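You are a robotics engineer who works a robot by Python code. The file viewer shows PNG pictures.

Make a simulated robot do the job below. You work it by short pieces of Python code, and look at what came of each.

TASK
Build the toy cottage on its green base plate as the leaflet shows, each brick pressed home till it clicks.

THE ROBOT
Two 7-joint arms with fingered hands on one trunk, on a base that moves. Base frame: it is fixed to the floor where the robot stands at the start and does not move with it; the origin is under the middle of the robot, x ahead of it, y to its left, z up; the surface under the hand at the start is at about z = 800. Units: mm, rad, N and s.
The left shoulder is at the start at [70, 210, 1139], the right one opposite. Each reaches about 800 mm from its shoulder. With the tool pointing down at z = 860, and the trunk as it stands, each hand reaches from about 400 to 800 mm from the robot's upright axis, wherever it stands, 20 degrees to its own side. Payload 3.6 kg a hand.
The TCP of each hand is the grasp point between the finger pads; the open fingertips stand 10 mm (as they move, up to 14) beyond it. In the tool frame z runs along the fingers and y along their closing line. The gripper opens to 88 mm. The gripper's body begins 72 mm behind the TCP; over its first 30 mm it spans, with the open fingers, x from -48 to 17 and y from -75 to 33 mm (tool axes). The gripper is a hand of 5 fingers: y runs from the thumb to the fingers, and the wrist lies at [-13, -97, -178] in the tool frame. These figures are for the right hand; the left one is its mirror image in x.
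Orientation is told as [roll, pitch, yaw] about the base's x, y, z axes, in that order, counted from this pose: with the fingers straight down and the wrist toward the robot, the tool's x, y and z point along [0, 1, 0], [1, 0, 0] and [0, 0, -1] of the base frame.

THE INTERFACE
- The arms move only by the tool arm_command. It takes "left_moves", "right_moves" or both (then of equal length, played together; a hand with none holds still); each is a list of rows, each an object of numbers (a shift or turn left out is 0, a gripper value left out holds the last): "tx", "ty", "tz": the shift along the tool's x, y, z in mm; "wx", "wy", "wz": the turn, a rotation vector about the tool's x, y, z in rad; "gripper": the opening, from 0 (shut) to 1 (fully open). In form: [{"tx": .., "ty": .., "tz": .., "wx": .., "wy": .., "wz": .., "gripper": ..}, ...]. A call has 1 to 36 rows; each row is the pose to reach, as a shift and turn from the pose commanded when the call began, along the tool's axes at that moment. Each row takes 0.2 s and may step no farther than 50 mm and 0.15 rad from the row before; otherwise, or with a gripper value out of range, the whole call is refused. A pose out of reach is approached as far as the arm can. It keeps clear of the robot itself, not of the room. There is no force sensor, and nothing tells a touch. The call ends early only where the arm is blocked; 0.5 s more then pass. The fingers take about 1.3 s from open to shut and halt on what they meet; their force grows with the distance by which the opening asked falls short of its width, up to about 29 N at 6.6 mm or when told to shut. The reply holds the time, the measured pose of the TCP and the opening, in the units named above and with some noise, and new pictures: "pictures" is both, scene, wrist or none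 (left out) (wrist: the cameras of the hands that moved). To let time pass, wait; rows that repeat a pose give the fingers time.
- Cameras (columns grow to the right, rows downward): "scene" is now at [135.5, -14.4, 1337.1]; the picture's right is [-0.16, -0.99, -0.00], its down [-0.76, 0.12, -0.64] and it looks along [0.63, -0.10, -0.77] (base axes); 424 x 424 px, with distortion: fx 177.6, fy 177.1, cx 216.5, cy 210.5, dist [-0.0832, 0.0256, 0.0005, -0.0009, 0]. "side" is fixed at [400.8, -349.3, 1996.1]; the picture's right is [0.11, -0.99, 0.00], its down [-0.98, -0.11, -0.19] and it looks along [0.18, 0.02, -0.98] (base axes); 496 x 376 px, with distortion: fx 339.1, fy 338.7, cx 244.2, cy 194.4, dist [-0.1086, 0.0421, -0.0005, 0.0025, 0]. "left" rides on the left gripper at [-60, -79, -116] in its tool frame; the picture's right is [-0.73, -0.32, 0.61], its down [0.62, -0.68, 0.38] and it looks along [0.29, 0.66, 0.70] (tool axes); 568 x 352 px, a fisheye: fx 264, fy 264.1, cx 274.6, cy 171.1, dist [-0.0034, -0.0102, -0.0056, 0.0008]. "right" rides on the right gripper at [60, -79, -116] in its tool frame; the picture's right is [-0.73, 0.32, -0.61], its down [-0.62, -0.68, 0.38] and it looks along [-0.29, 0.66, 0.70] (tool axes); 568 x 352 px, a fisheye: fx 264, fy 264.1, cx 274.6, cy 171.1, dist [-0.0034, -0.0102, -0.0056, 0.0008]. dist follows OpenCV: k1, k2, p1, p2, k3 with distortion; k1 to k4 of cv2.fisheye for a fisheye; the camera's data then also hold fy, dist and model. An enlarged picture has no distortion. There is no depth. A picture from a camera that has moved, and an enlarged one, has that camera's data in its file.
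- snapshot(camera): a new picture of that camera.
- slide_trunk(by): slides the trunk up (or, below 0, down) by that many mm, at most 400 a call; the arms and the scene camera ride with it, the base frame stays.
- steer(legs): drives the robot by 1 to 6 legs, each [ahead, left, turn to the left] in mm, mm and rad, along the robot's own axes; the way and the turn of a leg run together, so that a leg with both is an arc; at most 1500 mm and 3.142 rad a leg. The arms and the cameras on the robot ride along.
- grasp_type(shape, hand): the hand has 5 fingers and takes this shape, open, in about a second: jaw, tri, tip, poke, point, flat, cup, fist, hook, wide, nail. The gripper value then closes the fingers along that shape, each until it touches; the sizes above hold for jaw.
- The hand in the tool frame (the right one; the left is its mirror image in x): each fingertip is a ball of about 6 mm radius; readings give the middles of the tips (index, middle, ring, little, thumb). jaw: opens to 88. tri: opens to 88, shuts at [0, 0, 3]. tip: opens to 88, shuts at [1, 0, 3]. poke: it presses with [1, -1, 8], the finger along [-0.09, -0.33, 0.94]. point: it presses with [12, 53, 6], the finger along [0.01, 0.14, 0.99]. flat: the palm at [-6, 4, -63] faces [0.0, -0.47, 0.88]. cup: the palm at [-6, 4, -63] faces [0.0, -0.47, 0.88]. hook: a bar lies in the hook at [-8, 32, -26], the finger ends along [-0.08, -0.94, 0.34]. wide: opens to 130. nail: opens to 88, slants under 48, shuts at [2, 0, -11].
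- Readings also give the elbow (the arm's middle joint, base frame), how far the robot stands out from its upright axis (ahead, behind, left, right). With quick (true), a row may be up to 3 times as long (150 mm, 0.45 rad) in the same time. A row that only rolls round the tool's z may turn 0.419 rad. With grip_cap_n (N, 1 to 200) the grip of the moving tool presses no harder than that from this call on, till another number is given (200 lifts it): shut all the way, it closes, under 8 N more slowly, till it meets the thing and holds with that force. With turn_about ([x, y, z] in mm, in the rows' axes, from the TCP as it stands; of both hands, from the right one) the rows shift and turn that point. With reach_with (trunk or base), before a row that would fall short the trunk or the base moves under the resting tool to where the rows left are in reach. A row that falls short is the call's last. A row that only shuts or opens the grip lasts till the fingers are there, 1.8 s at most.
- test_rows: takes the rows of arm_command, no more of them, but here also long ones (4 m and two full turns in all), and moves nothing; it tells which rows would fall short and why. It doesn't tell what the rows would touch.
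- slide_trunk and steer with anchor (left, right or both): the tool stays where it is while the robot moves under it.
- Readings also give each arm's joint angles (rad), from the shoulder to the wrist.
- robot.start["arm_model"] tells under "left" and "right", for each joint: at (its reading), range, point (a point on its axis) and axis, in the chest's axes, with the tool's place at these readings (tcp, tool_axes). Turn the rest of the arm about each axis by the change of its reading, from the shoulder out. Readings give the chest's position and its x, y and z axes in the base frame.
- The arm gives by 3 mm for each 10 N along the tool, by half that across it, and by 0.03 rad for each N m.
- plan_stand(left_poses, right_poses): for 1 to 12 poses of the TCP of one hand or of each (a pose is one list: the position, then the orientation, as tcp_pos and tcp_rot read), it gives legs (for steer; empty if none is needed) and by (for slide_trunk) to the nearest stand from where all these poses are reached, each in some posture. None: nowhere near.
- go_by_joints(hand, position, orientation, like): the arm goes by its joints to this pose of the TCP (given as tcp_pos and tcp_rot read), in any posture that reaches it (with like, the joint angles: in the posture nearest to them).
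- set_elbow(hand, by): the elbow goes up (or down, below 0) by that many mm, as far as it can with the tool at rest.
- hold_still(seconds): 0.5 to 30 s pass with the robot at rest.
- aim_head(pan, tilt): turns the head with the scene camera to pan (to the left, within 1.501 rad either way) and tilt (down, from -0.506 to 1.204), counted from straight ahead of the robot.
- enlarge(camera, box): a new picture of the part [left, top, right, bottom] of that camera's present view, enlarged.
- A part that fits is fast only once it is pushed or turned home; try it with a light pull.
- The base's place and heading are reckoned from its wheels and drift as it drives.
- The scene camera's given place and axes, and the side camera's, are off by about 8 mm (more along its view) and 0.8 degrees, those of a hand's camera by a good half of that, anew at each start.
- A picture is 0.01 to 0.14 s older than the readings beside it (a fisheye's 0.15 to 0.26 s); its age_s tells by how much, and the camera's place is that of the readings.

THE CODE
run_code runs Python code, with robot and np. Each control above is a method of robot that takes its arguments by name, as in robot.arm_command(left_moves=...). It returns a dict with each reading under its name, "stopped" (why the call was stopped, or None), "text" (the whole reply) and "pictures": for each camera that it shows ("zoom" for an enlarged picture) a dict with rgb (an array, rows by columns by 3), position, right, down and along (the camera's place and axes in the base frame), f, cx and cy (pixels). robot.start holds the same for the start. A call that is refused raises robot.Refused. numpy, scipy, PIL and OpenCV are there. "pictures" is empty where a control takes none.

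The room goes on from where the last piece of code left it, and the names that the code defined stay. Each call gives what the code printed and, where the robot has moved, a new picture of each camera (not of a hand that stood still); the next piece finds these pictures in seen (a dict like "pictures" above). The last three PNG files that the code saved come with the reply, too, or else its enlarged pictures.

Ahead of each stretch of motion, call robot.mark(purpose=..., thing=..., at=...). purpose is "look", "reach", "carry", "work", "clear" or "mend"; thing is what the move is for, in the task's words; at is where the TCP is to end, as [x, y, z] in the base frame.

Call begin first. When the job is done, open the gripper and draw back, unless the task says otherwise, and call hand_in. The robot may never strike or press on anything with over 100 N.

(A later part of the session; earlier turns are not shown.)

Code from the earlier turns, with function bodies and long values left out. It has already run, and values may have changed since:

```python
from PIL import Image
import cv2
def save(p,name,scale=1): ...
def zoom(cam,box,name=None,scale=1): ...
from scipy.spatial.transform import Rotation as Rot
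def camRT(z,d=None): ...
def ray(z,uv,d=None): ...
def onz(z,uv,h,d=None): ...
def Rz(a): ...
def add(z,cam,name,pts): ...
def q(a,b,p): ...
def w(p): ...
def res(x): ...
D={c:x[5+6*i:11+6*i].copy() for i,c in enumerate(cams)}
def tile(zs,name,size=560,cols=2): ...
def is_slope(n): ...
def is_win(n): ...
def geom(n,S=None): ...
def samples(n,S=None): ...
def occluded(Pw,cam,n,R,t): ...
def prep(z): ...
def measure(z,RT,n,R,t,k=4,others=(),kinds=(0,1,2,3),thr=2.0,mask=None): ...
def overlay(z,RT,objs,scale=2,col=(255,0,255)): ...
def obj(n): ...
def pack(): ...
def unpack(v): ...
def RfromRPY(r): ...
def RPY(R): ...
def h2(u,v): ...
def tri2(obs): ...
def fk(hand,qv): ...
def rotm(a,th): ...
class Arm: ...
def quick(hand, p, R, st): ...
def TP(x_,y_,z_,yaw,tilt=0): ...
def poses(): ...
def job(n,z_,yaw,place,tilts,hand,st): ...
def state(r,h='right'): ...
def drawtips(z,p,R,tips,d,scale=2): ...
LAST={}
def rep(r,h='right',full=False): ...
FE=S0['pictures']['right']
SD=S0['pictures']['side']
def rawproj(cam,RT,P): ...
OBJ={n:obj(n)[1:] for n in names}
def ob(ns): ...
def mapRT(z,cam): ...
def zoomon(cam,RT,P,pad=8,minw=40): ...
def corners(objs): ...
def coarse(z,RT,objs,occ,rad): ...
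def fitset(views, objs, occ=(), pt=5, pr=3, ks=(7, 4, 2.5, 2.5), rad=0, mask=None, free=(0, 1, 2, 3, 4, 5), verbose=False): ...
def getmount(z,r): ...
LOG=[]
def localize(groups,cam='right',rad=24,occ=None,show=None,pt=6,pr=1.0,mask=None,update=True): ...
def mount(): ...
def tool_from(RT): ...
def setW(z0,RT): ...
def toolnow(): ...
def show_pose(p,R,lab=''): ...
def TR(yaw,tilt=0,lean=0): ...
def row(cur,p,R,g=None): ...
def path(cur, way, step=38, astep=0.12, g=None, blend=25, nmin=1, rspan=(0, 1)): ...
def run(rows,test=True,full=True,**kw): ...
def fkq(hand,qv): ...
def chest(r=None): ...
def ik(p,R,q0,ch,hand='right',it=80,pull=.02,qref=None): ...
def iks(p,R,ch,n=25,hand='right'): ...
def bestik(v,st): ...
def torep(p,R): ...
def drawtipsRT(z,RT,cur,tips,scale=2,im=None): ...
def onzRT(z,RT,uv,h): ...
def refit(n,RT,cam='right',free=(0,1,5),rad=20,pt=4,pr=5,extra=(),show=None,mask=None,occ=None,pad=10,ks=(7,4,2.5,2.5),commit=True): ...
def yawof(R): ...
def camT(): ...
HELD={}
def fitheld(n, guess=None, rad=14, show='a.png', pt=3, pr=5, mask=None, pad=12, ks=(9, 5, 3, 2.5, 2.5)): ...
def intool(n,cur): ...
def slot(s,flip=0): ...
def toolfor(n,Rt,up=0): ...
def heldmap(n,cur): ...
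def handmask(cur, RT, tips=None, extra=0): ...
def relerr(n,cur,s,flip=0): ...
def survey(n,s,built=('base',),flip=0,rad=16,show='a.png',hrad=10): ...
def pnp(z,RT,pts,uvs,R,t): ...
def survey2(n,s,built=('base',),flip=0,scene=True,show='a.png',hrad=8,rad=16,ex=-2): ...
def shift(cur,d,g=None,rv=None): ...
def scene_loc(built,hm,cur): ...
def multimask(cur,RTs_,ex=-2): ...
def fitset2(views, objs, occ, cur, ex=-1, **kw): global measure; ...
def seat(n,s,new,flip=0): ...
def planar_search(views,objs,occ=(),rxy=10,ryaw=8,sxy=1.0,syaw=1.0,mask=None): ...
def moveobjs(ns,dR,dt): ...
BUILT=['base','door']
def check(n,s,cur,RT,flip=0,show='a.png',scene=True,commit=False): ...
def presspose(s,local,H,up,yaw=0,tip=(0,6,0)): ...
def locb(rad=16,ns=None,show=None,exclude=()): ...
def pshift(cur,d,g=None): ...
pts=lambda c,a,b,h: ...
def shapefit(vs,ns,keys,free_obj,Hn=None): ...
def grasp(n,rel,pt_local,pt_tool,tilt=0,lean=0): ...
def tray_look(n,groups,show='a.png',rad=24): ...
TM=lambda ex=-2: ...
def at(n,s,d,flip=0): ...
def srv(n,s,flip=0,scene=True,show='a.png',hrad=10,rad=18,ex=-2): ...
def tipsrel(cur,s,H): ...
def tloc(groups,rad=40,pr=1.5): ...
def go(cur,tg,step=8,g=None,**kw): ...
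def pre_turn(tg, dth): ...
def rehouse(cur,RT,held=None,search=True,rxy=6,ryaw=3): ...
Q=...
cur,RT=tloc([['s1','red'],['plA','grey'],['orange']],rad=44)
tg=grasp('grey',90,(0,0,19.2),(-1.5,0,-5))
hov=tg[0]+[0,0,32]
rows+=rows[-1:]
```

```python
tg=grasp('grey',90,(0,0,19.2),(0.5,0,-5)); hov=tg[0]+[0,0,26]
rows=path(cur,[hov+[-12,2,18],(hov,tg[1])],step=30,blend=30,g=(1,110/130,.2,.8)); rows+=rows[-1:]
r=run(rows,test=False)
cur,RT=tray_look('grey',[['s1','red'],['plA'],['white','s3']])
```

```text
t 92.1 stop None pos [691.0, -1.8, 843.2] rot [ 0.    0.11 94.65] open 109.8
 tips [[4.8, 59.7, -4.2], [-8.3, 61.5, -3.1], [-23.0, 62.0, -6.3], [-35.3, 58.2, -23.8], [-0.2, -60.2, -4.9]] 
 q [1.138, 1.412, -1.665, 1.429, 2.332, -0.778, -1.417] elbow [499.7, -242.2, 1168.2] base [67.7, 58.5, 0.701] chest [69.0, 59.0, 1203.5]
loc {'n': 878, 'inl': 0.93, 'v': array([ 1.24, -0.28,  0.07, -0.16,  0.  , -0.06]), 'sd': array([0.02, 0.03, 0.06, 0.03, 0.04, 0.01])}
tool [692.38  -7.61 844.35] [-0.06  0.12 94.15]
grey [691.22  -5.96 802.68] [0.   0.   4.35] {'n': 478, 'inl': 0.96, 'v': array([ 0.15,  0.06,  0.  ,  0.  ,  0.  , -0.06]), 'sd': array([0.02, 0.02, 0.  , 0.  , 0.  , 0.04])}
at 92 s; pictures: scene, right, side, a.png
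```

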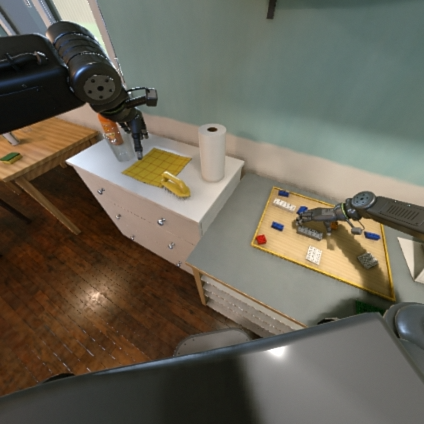

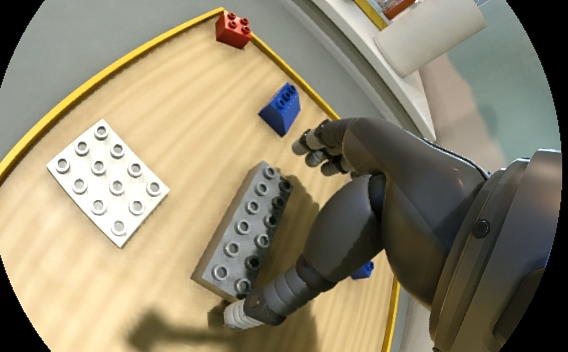

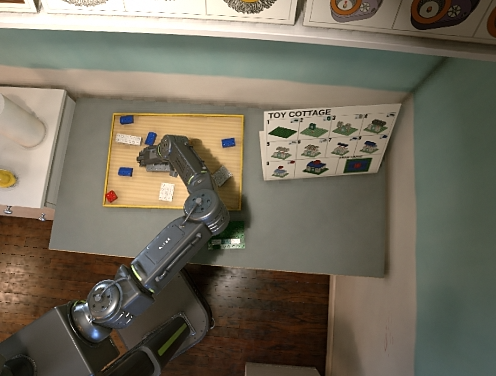

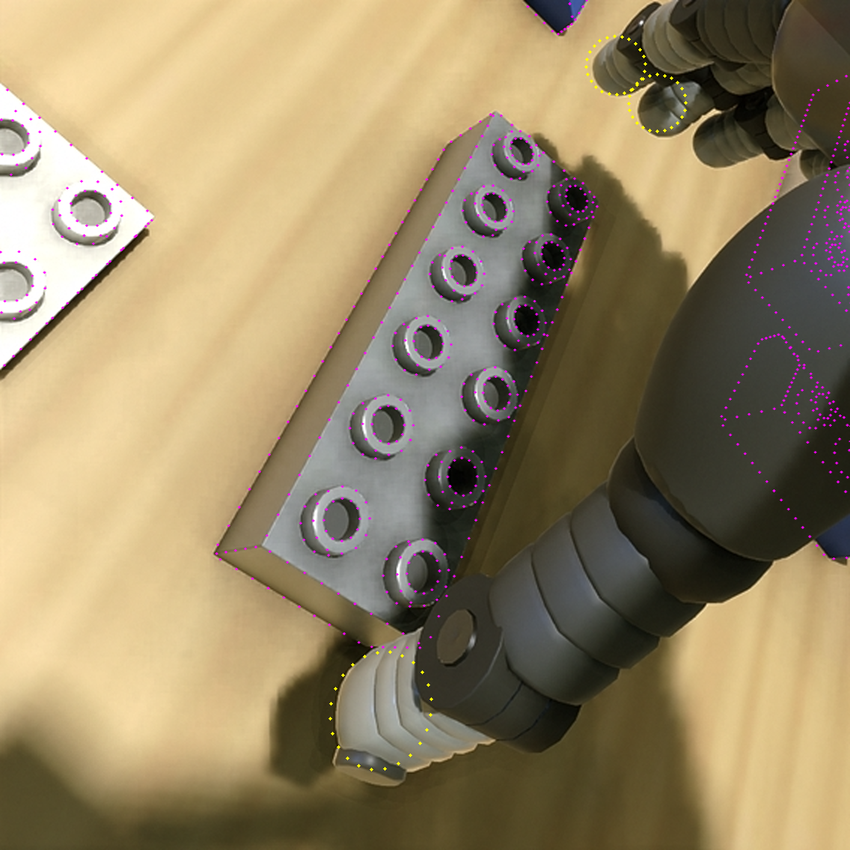

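```python
def descend_close(n,rel,pl,pt,gopen,gclose,cap,groups,cur,tilt=0,lean=0,tolz=1.0,tolxy=2.0,gfull=88.,close=True,show='a.png',step=8):
    tg=grasp(n,rel,pl,pt,tilt,lean); r=go(cur,tg,g=(LAST['r']['right_opening']/gfull,gopen/gfull,0,.7),step=step)
    for i in range(3):
        cur,RT=tray_look(n,groups,rad=12,show='b.png')
        e=(OBJ[n][1]+OBJ[n][0]@np.array(pl,float)-cur[0])@cur[1]-pt; print('miss in tool',e)
        if abs(e[2])<tolz and abs(e[:2]).max()<tolxy: break
        r=run([dict(tx=e[0],ty=e[1],tz=e[2])]*2,test=False,full=False)
    else: print('not converged'); return cur
    if close:
        r=run([dict(gripper=gclose/gfull)]*2,test=False,grip_cap_n=cap)
        fitheld(n,intool(n,cur),rad=20,mask=TM(),show=show); print('point in tool',HELD[n][1]+HELD[n][0]@np.array(pl,float))
    return cur
cur=descend_close('grey',90,(0,0,19.2),np.array([0.5,0,-1.5]),106,87,200,[['s1','red'],['plA']],cur,gfull=130.,tolz=1.8)
```

```text
t 93.6 stop None pos [690.2, 0.3, 820.2] rot [ 0.06  0.11 95.23] open 106.3
loc {'n': 841, 'inl': 0.94, 'v': array([ 0.68,  0.6 , -0.57,  0.01, -0.18,  0.03]), 'sd': array([0.02, 0.03, 0.04, 0.03, 0.04, 0.01])}
tool [691.85  -4.27 820.01] [-0.01  0.13 94.66]
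grey [690.91  -3.45 802.68] [0.   0.   4.34] {'n': 428, 'inl': 0.94, 'v': array([-0.3 ,  2.51,  0.  ,  0.  ,  0.  , -0.01]), 'sd': array([0.02, 0.03, 0.  , 0.  , 0.  , 0.05])}
miss in tool [ 0.36  0.89 -0.37]
t 95.0 stop None pos [689.7, 1.7, 820.0] rot [-0.06  0.29 95.23] open 84.3
 tips [[4.2, 53.8, -0.3], [-8.2, 54.2, 1.2], [-22.8, 49.1, 0.2], [-35.9, 47.1, -15.8], [0.2, -48.6, 1.1]] 
 q [1.082, 1.361, -1.663, 1.372, 2.377, -0.752, -1.482] elbow [505.0, -228.5, 1158.2] base [67.7, 58.4, 0.701] chest [68.8, 59.0, 1203.5]
held grey t [ 1.04  3.32 17.47] zaxis [0.004, -0.006, -1.0] {'n': 429, 'inl': 0.93, 'v': array([ 0.21,  2.35,  0.14, -0.19, -0.22, -0.21]), 'sd': array([0.07, 0.11, 0.14, 0.12, 0.14, 0.07])}
point in tool [ 1.11  3.21 -1.73]
at 95 s; pictures: scene, right, side, b.png, a.png
```

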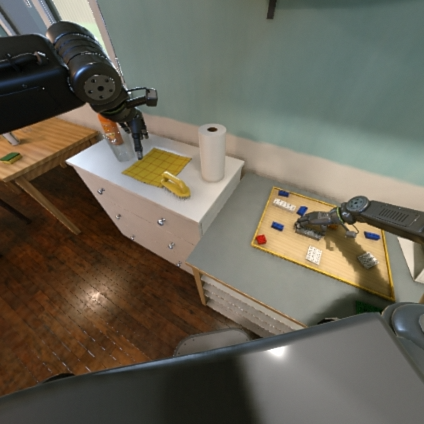

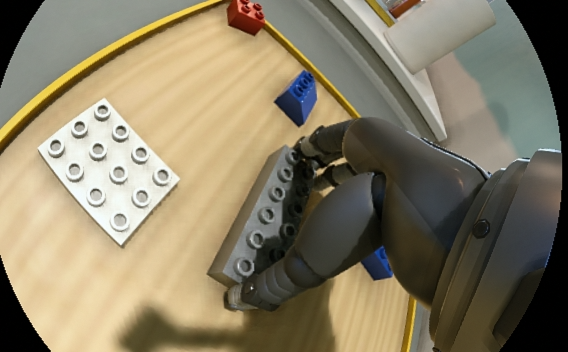

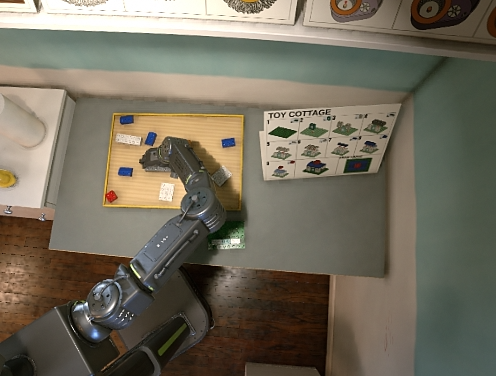

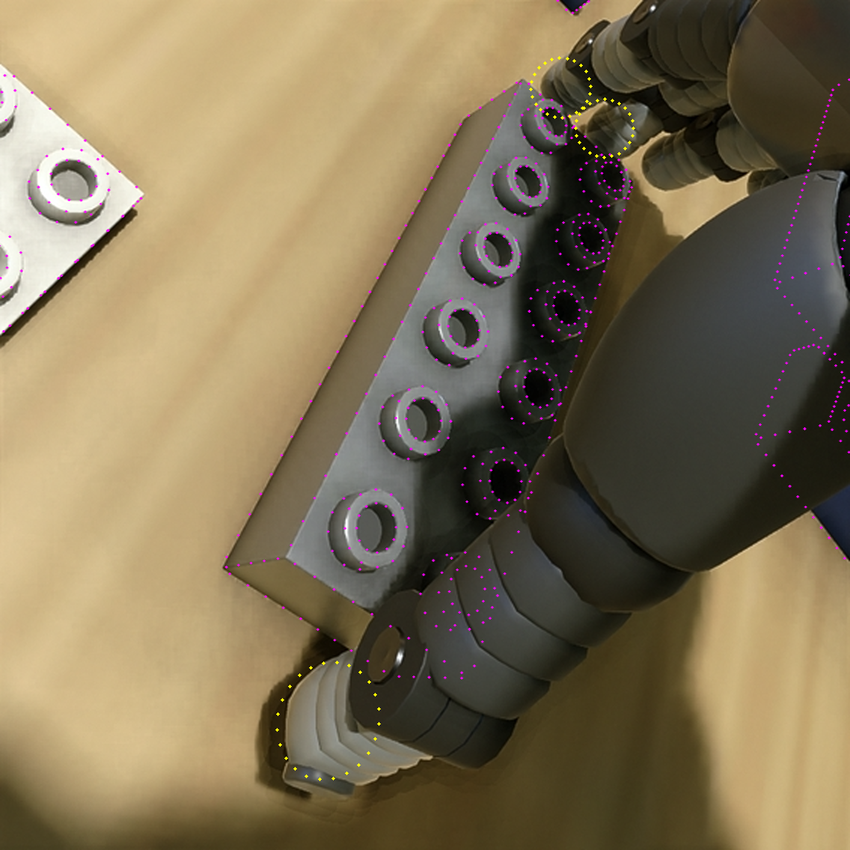

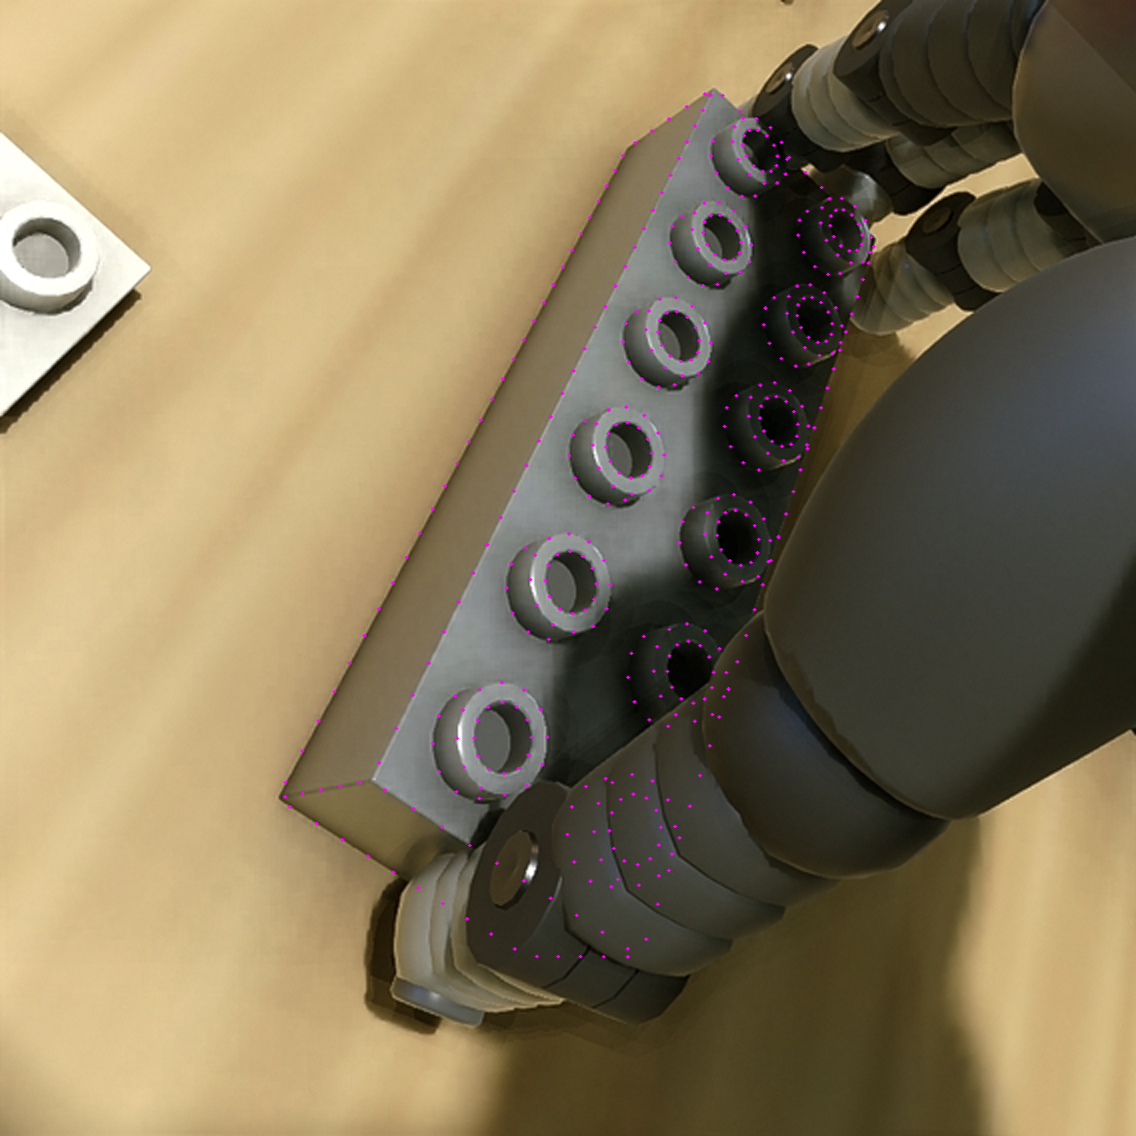

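```python
cur=toolnow(); del OBJ['grey']
tg=at('grey','grey',(4,0,22)); show_pose(*tg)
robot.mark(purpose='carry',thing='grey 2x6 brick',at=at('grey','grey',(0,0,0))[0].tolist())
rows=path(cur,[cur[0]+[0,0,48],tg[0]+[16,4,28],tg],step=32,blend=26); rows+=rows[-1:]
t=robot.test_rows(right_moves=rows)['text']; print(t[:300])
if t.startswith('every'):
    r=run(rows,test=False)
    zh=fitheld('grey',rad=20,mask=TM(),show=None)
    cur=toolnow(); cur,RT=srv('grey','grey',scene=False,rad=40)
```

```text
[ 496.04 -275.38  842.48] [ 0.21  0.33 98.76]
every row is in reach
right fingertips at the last pose, as now bent (base frame): [[485.0, -219.0, 838.0], [499.0, -217.0, 837.0], [513.0, -219.0, 838.0], [526.0, -219.0, 854.0], [506.0, -320.0, 837.0]]
t 98.8 stop None pos [498.4, -269.7, 840.2] rot [ 0.06  0.06 99.18] open 82.4
 tips [[4.5, 45.7, 3.6], [-9.1, 49.5, 2.6], [-23.5, 50.1, 0.2], [-37.1, 47.7, -15.1], [0.5, -50.5, 1.2]] 
 q [1.271, 2.133, -2.143, 1.656, 2.532, -0.963, -2.182] elbow [321.8, -355.5, 1231.2] base [67.7, 58.5, 0.701] chest [70.0, 57.9, 1205.0]
held grey t [ 7.55  3.65 18.83] zaxis [-0.046, 0.001, -0.999] {'n': 307, 'inl': 0.61, 'v': array([ 6.03,  0.39,  1.37,  0.34,  2.85, -1.82]), 'sd': array([0.12, 0.21, 0.25, 0.23, 0.28, 0.12])}
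loc 1912 0.89 [-2.44 -1.25 -0.88 -0.12  0.04 -0.06]
tool [ 498.07 -273.19  841.19] [-0.1  -0.12 98.74]
held [ 7.39  2.69 21.97] [-0.057, 0.016, -0.998] 338 0.58 [0.1  0.18 0.22 0.19 0.28 0.11]
ERR vs slot grey xyz [ 0.1   1.36 16.21] rot [-0.78  3.15  1.48]
at 99 s; pictures: scene, right, side, a.png
```

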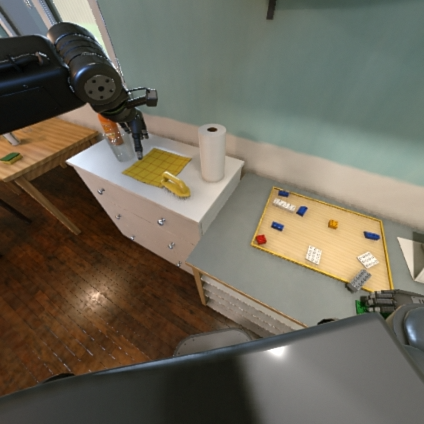

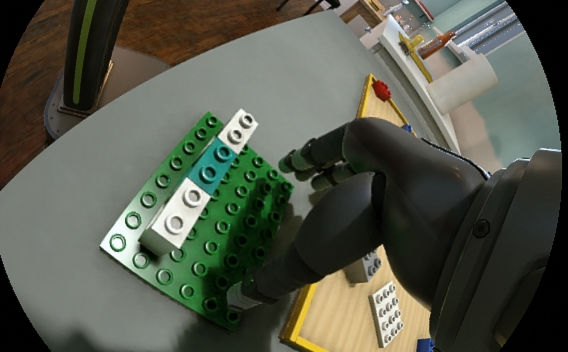

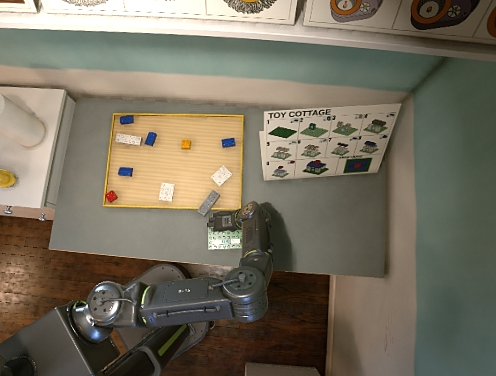

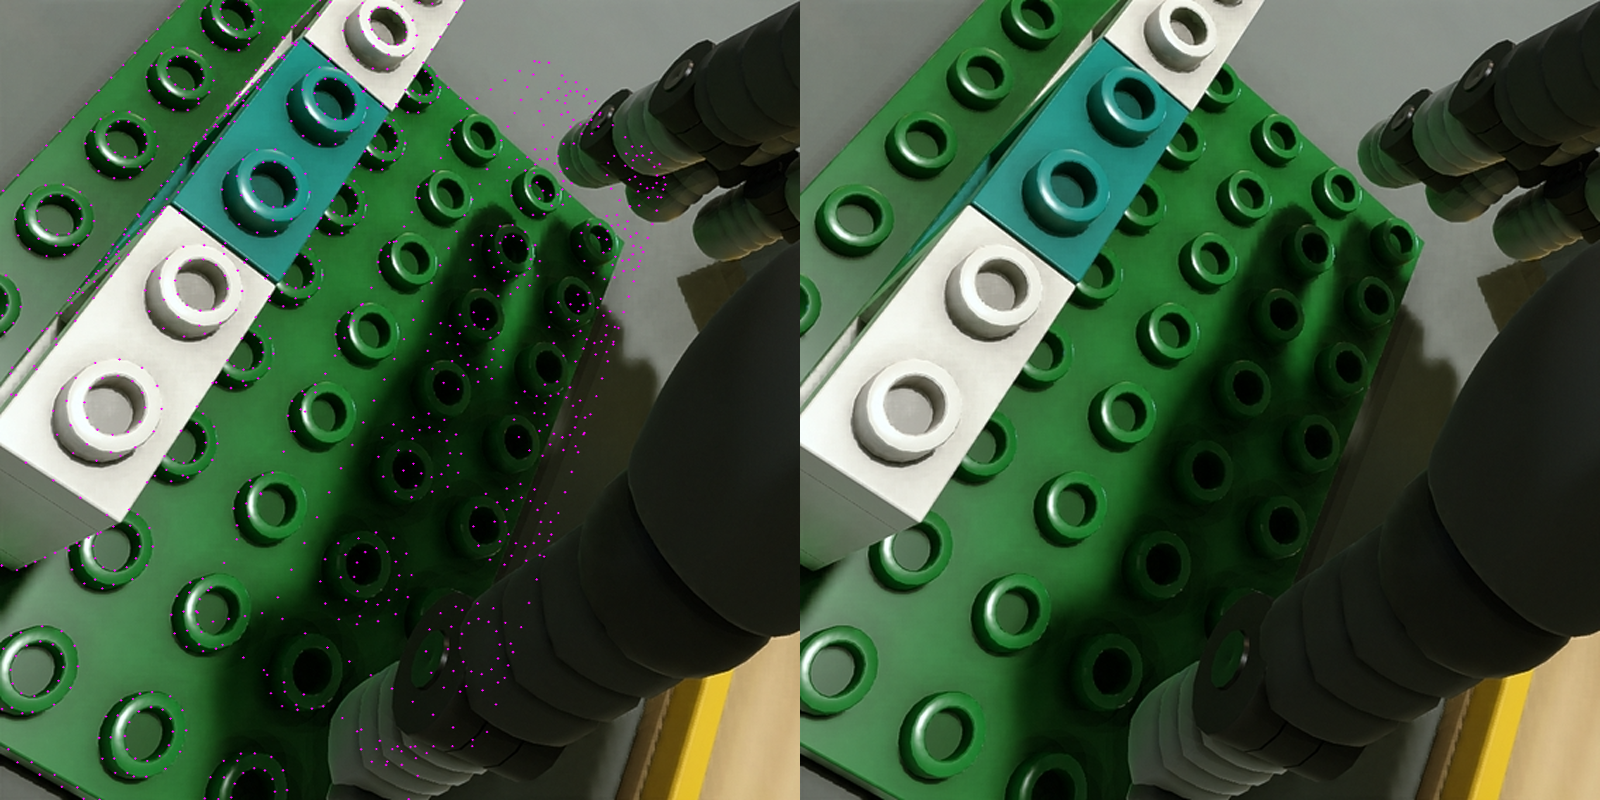

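```python
RTd=camRT(SD,D['side'])
zg1=zoom('side',[180,178,240,228]); zg2=zoom('scene',[338,260,380,302]); zg3=zoom('right',[320,225,410,315])
z0s=robot.snapshot(camera='scene')['pictures']['scene']; RTs=mapRT(z0s,'scene')
zh_=zoom('scene',[350,275,410,335])
tile([zg1,zg2,zg3,zh_],'a.png',700)
```

```text
at 99 s; pictures: a.png
```

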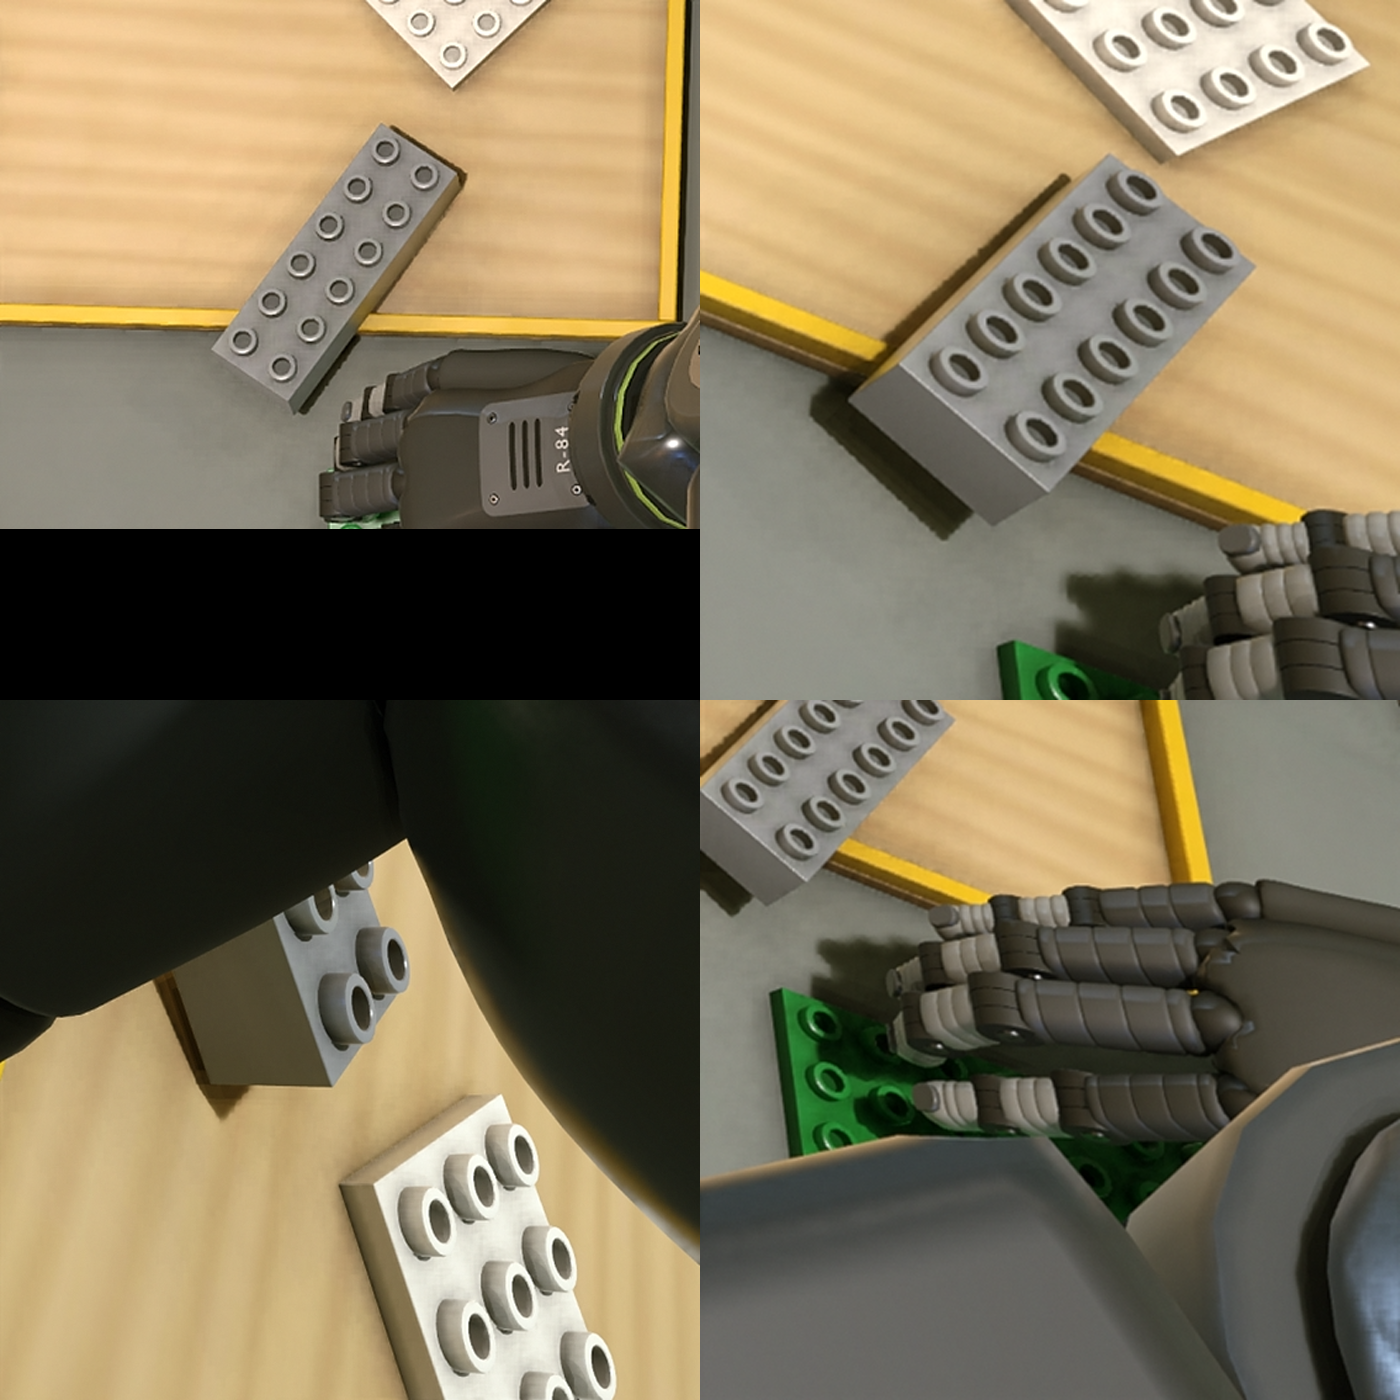

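```python
k=496/700
Rg,tg_=pnp(zg1,RTd,[(8,-40,23.4),(-8,-40,23.4),(8,40,23.4),(-8,40,23.4)],[((u+.5)*k-.5,(v+.5)*k-.5) for u,v in[(386,150),(424,175),(242,341),(281,367)]],Rz(1.0),np.array([585,-215,808.]))
RTs,zss,_=localize([['plA'],['plB','s4'],['s1','white']],cam='scene',rad=16)
k2=424/700
P=[tri2([]) if False else None]
def triRT(obs):
    A=np.zeros((3,3));b=np.zeros(3)
    for z,RT_,uv in obs:
        v=RT_[0]@np.array([(uv[0]-z['cx'])/z['f'],(uv[1]-z['cy'])/z['f'],1]); v/=np.linalg.norm(v); Mx=np.eye(3)-np.outer(v,v); A+=Mx;b+=Mx@RT_[1]
    return np.linalg.solve(A,b)
PP=np.array([triRT([(zg1,RTd,((a[0]+.5)*k-.5,(a[1]+.5)*k-.5)),(zg2,RTs,((b[0]-700+.5)*k2-.5,(b[1]+.5)*k2-.5))]) for a,b in zip([(386,150),(424,175),(242,341),(281,367)],[(1138,189),(1213,247),(962,369),(1040,434)])]); print(PP)
LL=np.array([(8,-40,23.4),(-8,-40,23.4),(8,40,23.4),(-8,40,23.4)]); Rg=Rot.align_vectors(PP-PP.mean(0),LL-LL.mean(0))[0].as_matrix(); OBJ['grey']=(Rg,PP.mean(0)-Rg@LL.mean(0))
dR,dt,info=fitset([(zg1,RTd),(zg2,RTs)],ob(['grey']),(),3,3,ks=(6,4,2.5,2.5)); moveobjs(['grey'],dR,dt); print(info,OBJ['grey'][1],np.degrees(Rot.from_matrix(OBJ['grey'][0]).as_euler('xyz')))
zt=zoom('right',[215,215,345,325]); zf_=zoom('right',[265,110,365,200])
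tips=np.array(LAST['r']['right_fingertips'])
tile([overlay(zg1,RTd,ob(['grey'])),overlay(zg2,RTs,ob(['grey'])),drawtipsRT(zt,RT,cur,tips),drawtipsRT(zf_,RT,cur,tips)],'a.png',700)
```

```text
pnp rms 0.1
loc {'n': 1833, 'inl': 0.94, 'v': array([ 0.96,  0.73,  3.09,  0.34, -0.01,  0.17]), 'sd': array([0.09, 0.04, 0.1 , 0.02, 0.03, 0.01])}
[[ 618.28 -213.57  826.11]
 [ 610.87 -227.47  827.41]
 [ 547.98 -175.65  835.47]
 [ 540.59 -189.77  836.88]]
{'n': 998, 'inl': 0.96, 'v': array([ 0.3 ,  0.21,  0.79,  0.58, -0.79, -0.12]), 'sd': array([0.05, 0.04, 0.07, 0.13, 0.1 , 0.04])} [ 576.5  -201.77  809.09] [ 6.33  4.   62.14]
at 99 s; pictures: a.png
```

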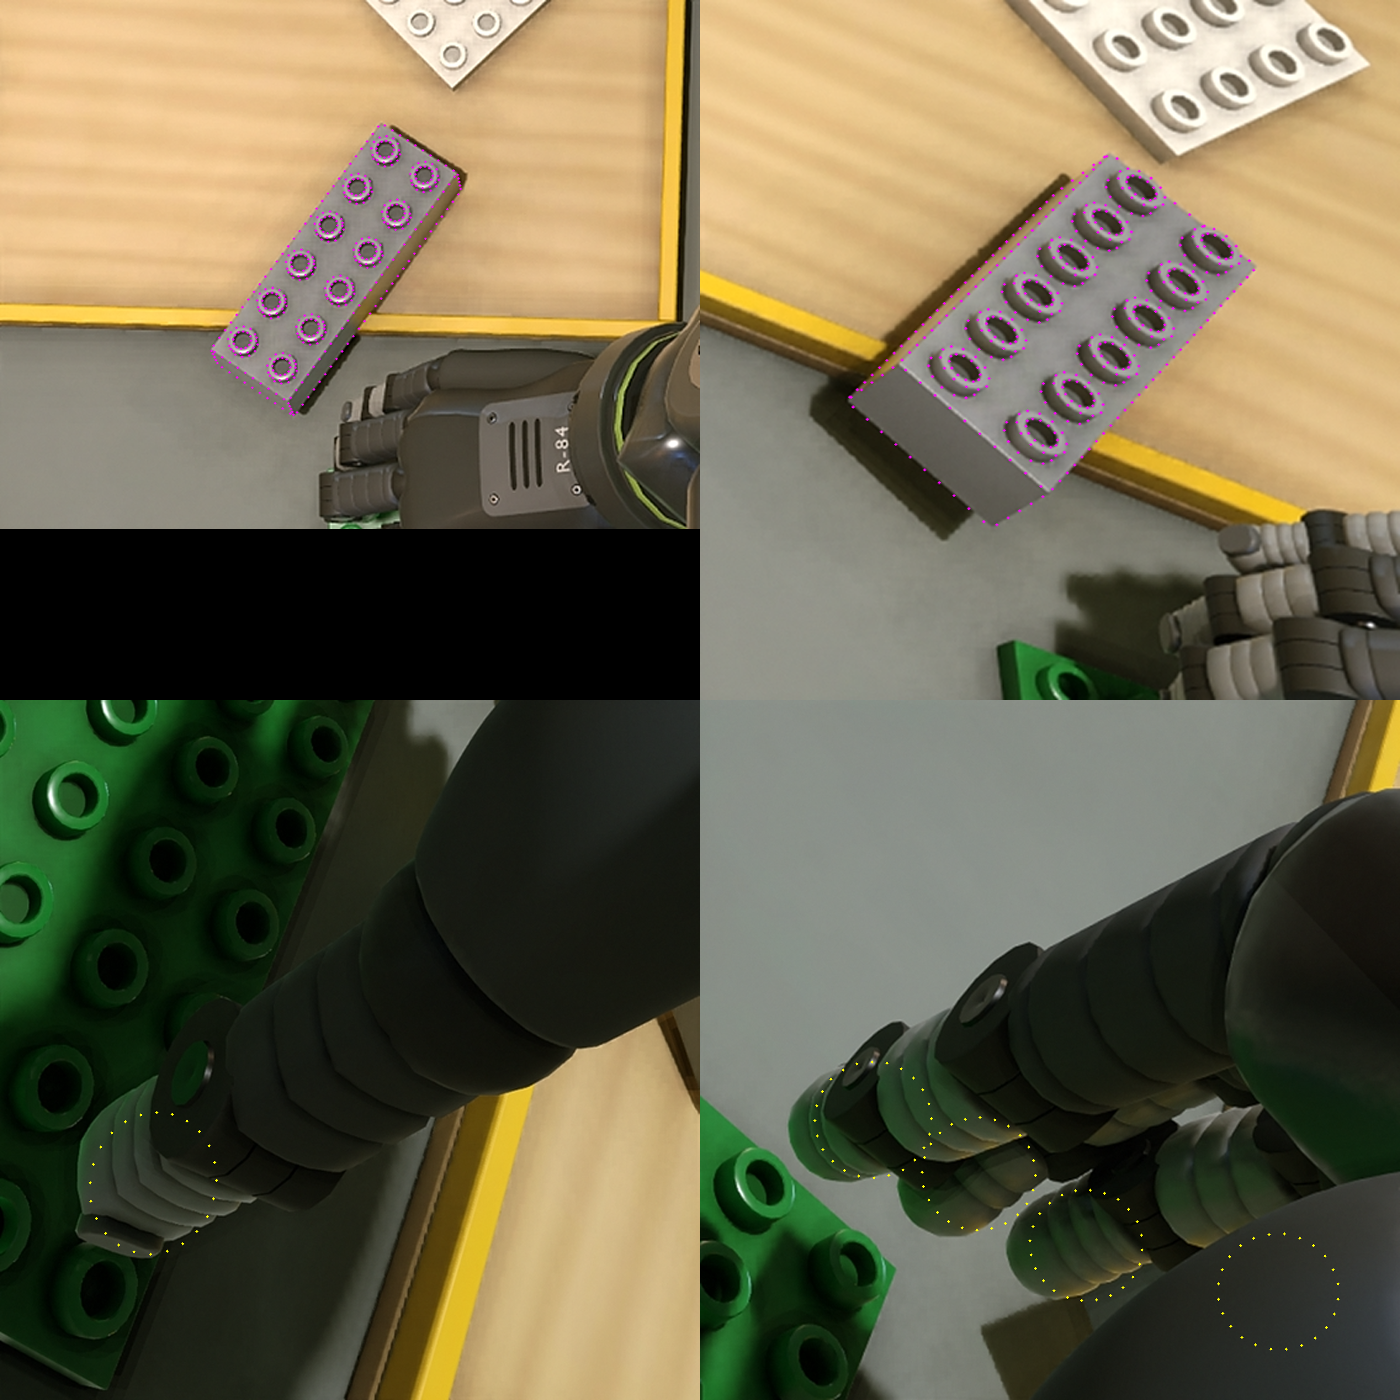

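```python
def onplane_x(z,uv,xx):
    R_,t_=camT(); v=R_@np.array([(uv[0]-z['cx'])/z['f'],(uv[1]-z['cy'])/z['f'],1]); return t_+v*(xx-t_[0])/v[0]
k=568/700
for lab,uv in dict(pin=(192,372),nail=(120,535),tipleft=(78,470)).items(): print('open thumb',lab,[onplane_x(zt,(uv[0]*k,uv[1]*k),xx).round(1) for xx in(0,5,8)])
for lab,uv in dict(dip=(162,365),pip=(288,298)).items(): print('open index',lab,onplane_x(zf_,(uv[0]*k,uv[1]*k),11).round(1))
ims=[];meta=[]
for z0,RT_,rr,info in LOG:
    op=rr['right_opening']
    if rr['right_shape'] in('tri','wide') and not any(abs(op-m)<3 for m in meta): meta.append(op); ims.append(cv2.resize(z0['rgb'][130:330,210:350],None,fx=3.5,fy=3.5,interpolation=cv2.INTER_CUBIC)); print(op,rr['right_fingertips'][0],rr['right_fingertips'][4])
Image.fromarray(np.hstack(ims[:4])).save('a.png')
```

```text
open thumb pin [array([  0. , -39.3,   3.1]), array([  5. , -42.6,  -6.2]), array([  8. , -44.5, -11.7])]
open thumb nail [array([ -0. , -55.2,   4.2]), array([  5. , -57.2,  -5.2]), array([  8. , -58.4, -10.8])]
open thumb tipleft [array([  0. , -49. ,  18.5]), array([  5. , -51.5,   8. ]), array([  8. , -53. ,   1.7])]
open index dip [11.  43.9 -2.6]
open index pip [ 11.   41.2 -21.3]
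86.0 [7.2, 49.1, 2.4] [0.3, -50.0, 1.2]
29.2 [6.4, 20.0, 3.1] [-0.4, -20.5, 1.5]
7.0 [6.4, 6.7, 1.1] [-1.1, -4.5, -0.1]
40.4 [6.5, 25.4, 2.9] [0.4, -27.2, 1.5]
26.1 [7.2, 18.6, 3.1] [0.0, -20.3, 1.9]
12.3 [7.0, 10.0, 2.6] [-0.2, -12.9, 2.0]
126.8 [5.3, 69.1, -11.1] [-0.6, -69.2, -11.2]
109.8 [4.8, 59.7, -4.2] [-0.2, -60.2, -4.9]
106.3 [5.1, 57.5, -2.9] [0.4, -59.1, -4.2]
at 99 s; pictures: a.png
```

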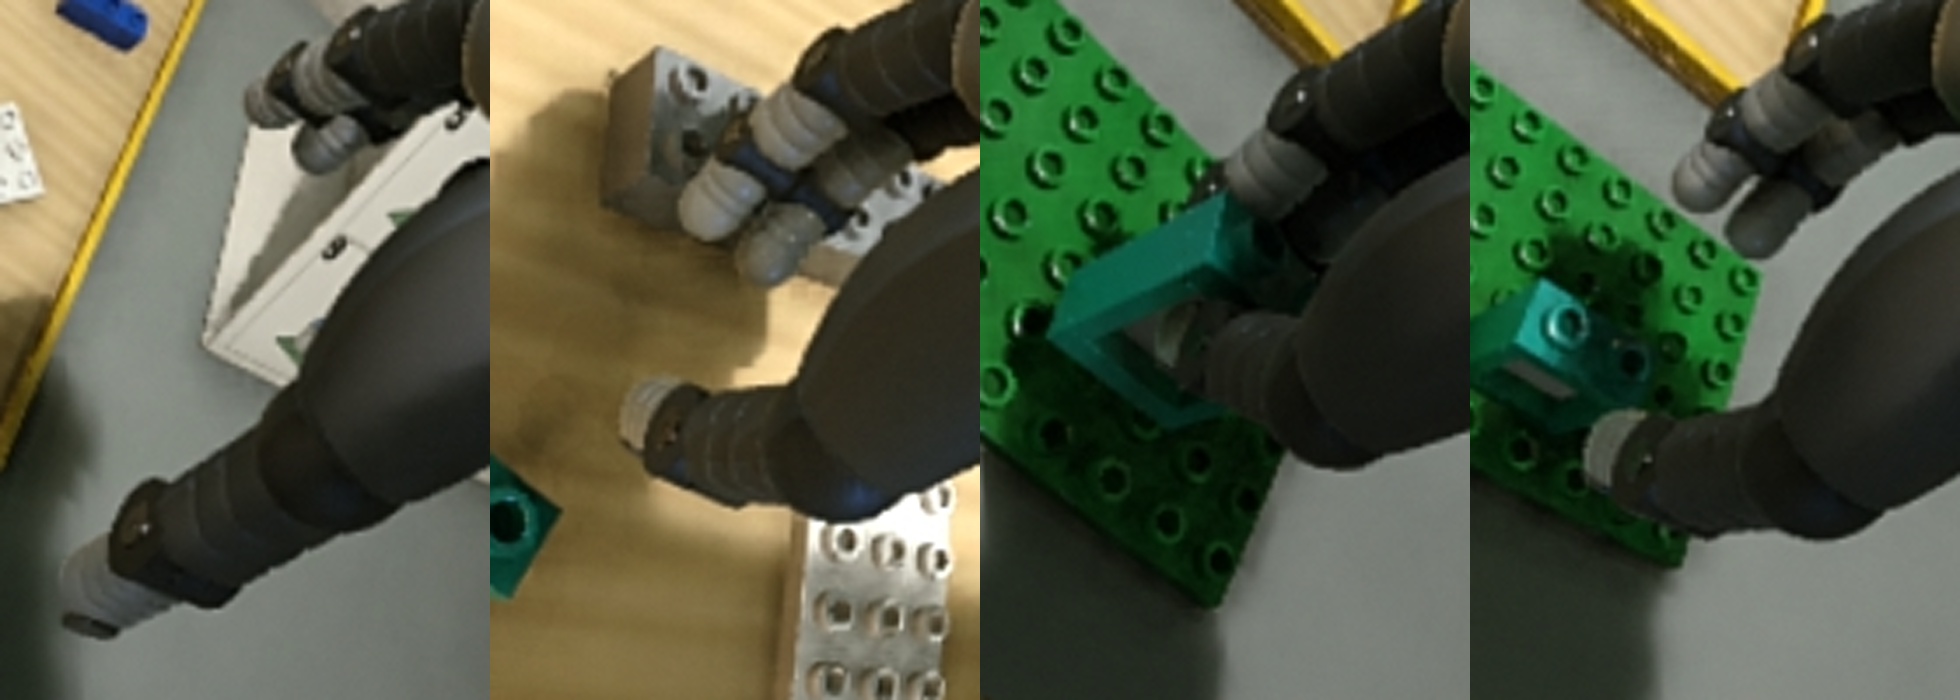

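```python
def rawray(uv):
    a=np.array([(uv[0]-FE['cx'])/FE['f'],(uv[1]-FE['cy'])/FE['fy']]); td=np.linalg.norm(a); th=td; k=FE['dist']
    for i in range(8): th=td/(1+k[0]*th**2+k[1]*th**4+k[2]*th**6+k[3]*th**8)
    return np.r_[a/td*np.sin(th),np.cos(th)]
def rawx(px,py,i,xx):
    R_,t_=camT(); v=R_@rawray((210+(px-490*i)/3.5,130+py/3.5)); return (t_+v*(xx-t_[0])/v[0]).round(1)
for lab,i,pts_ in [('op86',0,dict(pin=(143,527,7.5),mcp=(325,452,0),dip=(292,72,12),pip=(355,35,12))),('op29',1,dict(tip=(652,410,0),pin=(672,435,7.5),mcp=(838,450,0),itip=(708,210,6.5),dip=(738,130,12),pip=(826,60,12))),('op40',3,dict(tip=(1617,446,0),pin=(1648,468,7.5),mcp=(1815,465,0),itip=(1700,183,6.5),dip=(1726,115,12),pip=(1810,45,12)))]:
    print(lab,{k:rawx(v[0],v[1],i,v[2]).tolist() for k,v in pts_.items()})
```

```text
op86 {'pin': [7.5, -44.2, -12.5], 'mcp': [0.0, -31.6, -33.4], 'dip': [12.0, 45.6, -7.0], 'pip': [12.0, 44.1, -24.2]}
op29 {'tip': [-0.0, -16.8, 10.8], 'pin': [7.5, -30.0, -12.5], 'mcp': [0.0, -32.0, -37.4], 'itip': [6.5, 22.3, 9.4], 'dip': [12.0, 33.5, 0.0], 'pip': [12.0, 39.3, -21.1]}
op40 {'tip': [0.0, -23.9, 10.5], 'pin': [7.5, -35.5, -14.9], 'mcp': [0.0, -34.1, -37.7], 'itip': [6.5, 29.4, 9.6], 'dip': [12.0, 37.4, -0.4], 'pip': [12.0, 44.0, -20.5]}
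at 99 s; pictures: none, as the robot has not moved
```

```python
def grasp(n,rel,pt_local,pt_tool,tilt=0,lean=0):
    R_,t_=OBJ[n]; R=R_@TR(rel,tilt,lean); return t_+R_@np.array(pt_local,float)-R@np.array(pt_tool,float),R
tg=grasp('grey',90,(0,0,19.2),(0.5,1.5,-6)); show_pose(*tg); hov=tg[0]-tg[1][:,2]*30
rows=path(cur,[cur[0]+[6,4,36],hov+[0,0,10],(hov,tg[1])],step=26,blend=20,g=(87/130,116/130,.2,.7),rspan=(.2,1)); rows+=rows[-1:]
print(len(rows),robot.test_rows(right_moves=rows+[row(cur,*tg)])['text'][:430])
```

```text
[ 579.76 -201.91  821.98] [  4.02  -6.31 151.7 ]
14 every row is in reach
right fingertips at the last pose, as now bent (base frame): [[537.0, -183.0, 820.0], [539.0, -168.0, 820.0], [546.0, -156.0, 822.0], [556.0, -144.0, 837.0], [623.0, -223.0, 812.0]]
at 99 s; pictures: scene, side
```

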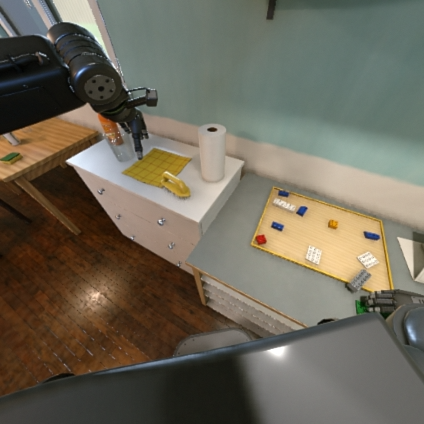

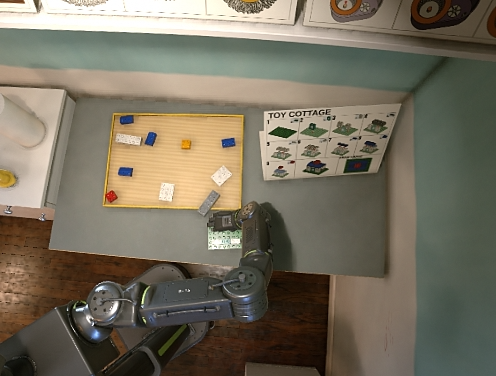

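```python
robot.mark(purpose='mend',thing='grey 2x6 brick',at=tg[0].tolist())
r=run(rows,test=False)
def tray_look(n,groups,show='a.png',rad=24,free=(0,1,5)):
    z0=robot.snapshot(camera='right')['pictures']['right']; RT=mapRT(z0,'right'); c0=tool_from(RT)
    RT,zs,z0=localize(groups,rad=rad,mask=handmask(c0,RT)); setW(z0,RT); cur=tool_from(RT); show_pose(*cur,'tool')
    z,_=refit(n,RT,mask=handmask(cur,RT),rad=14,free=FREE.get(n,free))
    tips=np.array(LAST['r']['right_fingertips'])[[0,1,4]]
    zt=zoomon('right',RT,np.vstack([corners(ob([n])),cur[0]+tips@cur[1].T]),pad=14)
    Image.fromarray(drawtipsRT(zt,RT,cur,tips+[0.3,0,3],im=overlay(zt,RT,ob(list(OBJ))))).resize((850,850),Image.LANCZOS).save(show)
    return cur,RT
FREE={'grey':range(6)}
cur,RT=tray_look('grey',[BUILT])
```

```text
t 103.2 stop None pos [582.6, -200.8, 848.1] rot [  4.41  -6.36 152.01] open 115.7
 tips [[4.7, 62.6, -6.9], [-9.4, 63.8, -4.5], [-23.3, 63.6, -7.7], [-37.1, 60.2, -26.0], [0.7, -63.9, -7.2]] 
 q [-0.67, 1.745, -0.269, 1.314, 2.529, -1.398, -2.613] elbow [488.8, -255.8, 1220.5] base [67.7, 58.5, 0.701] chest [69.3, 58.4, 1202.8]
loc {'n': 1626, 'inl': 0.94, 'v': array([-1.12,  0.4 ,  0.47,  0.2 , -0.11,  0.13]), 'sd': array([0.07, 0.02, 0.06, 0.05, 0.08, 0.05])}
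tool [ 585.09 -204.02  848.52] [  4.27  -6.27 151.48]
grey [ 576.63 -201.86  809.12] [ 6.33  3.91 62.26] {'n': 476, 'inl': 0.94, 'v': array([ 0.12, -0.1 ,  0.04,  0.08, -0.04,  0.12]), 'sd': array([0.06, 0.08, 0.11, 0.12, 0.11, 0.05])}
at 103 s; pictures: scene, right, side, a.png
```

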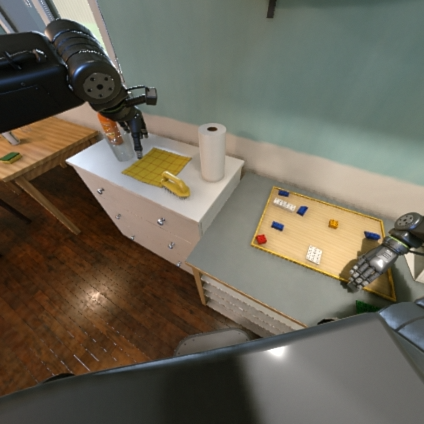

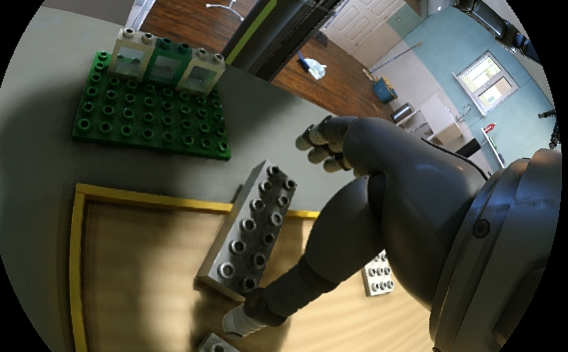

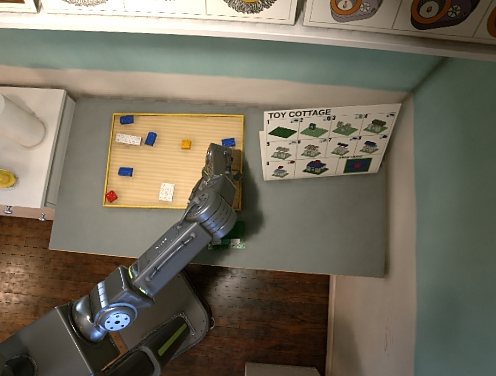

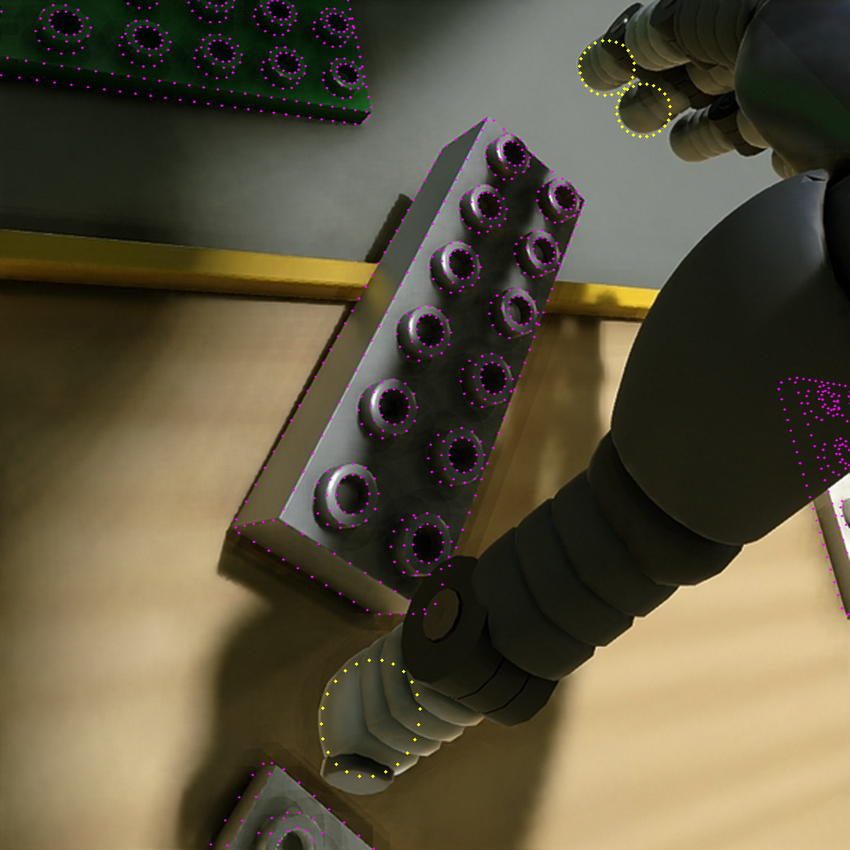

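```python
cur=descend_close('grey',90,(0,0,19.2),np.array([0.5,2,-5.5]),114,87,4,[BUILT],cur,gfull=130.,tolz=1.8,tolxy=2.5)
```

```text
t 104.6 stop None pos [577.8, -196.8, 822.4] rot [  3.9   -6.19 152.69] open 116.8
loc {'n': 1616, 'inl': 0.93, 'v': array([ 0.34,  1.06,  0.4 , -0.05,  0.06, -0.01]), 'sd': array([0.07, 0.02, 0.05, 0.05, 0.07, 0.04])}
tool [ 579.98 -201.18  824.04] [  4.04  -6.16 152.1 ]
grey [ 576.6  -201.78  809.06] [ 6.33  3.84 62.23] {'n': 429, 'inl': 0.89, 'v': array([-0.04,  0.06, -0.06,  0.06, -0.04, -0.03]), 'sd': array([0.07, 0.09, 0.11, 0.13, 0.12, 0.06])}
miss in tool [ 0.61 -0.98  1.59]
t 106.0 stop None pos [578.0, -197.0, 822.6] rot [  3.9   -6.19 152.64] open 94.2
 tips [[4.9, 51.0, 1.3], [-9.2, 49.2, 3.2], [-23.0, 41.8, 0.6], [-36.5, 41.4, -12.7], [1.1, -55.7, -3.4]] 
 q [-0.979, 1.716, 0.023, 1.286, 2.506, -1.365, -2.625] elbow [490.7, -254.8, 1203.4] base [67.8, 58.5, 0.701] chest [69.5, 59.1, 1200.3]
held grey t [ 0.4  -2.74 13.7 ] zaxis [0.029, 0.037, -0.999] {'n': 423, 'inl': 0.9, 'v': array([-0.4 , -3.44, -1.58,  2.31, -1.44, -0.86]), 'sd': array([0.08, 0.11, 0.14, 0.12, 0.14, 0.07])}
point in tool [ 0.96 -2.03 -5.48]
at 106 s; pictures: scene, right, side, b.png, a.png
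```

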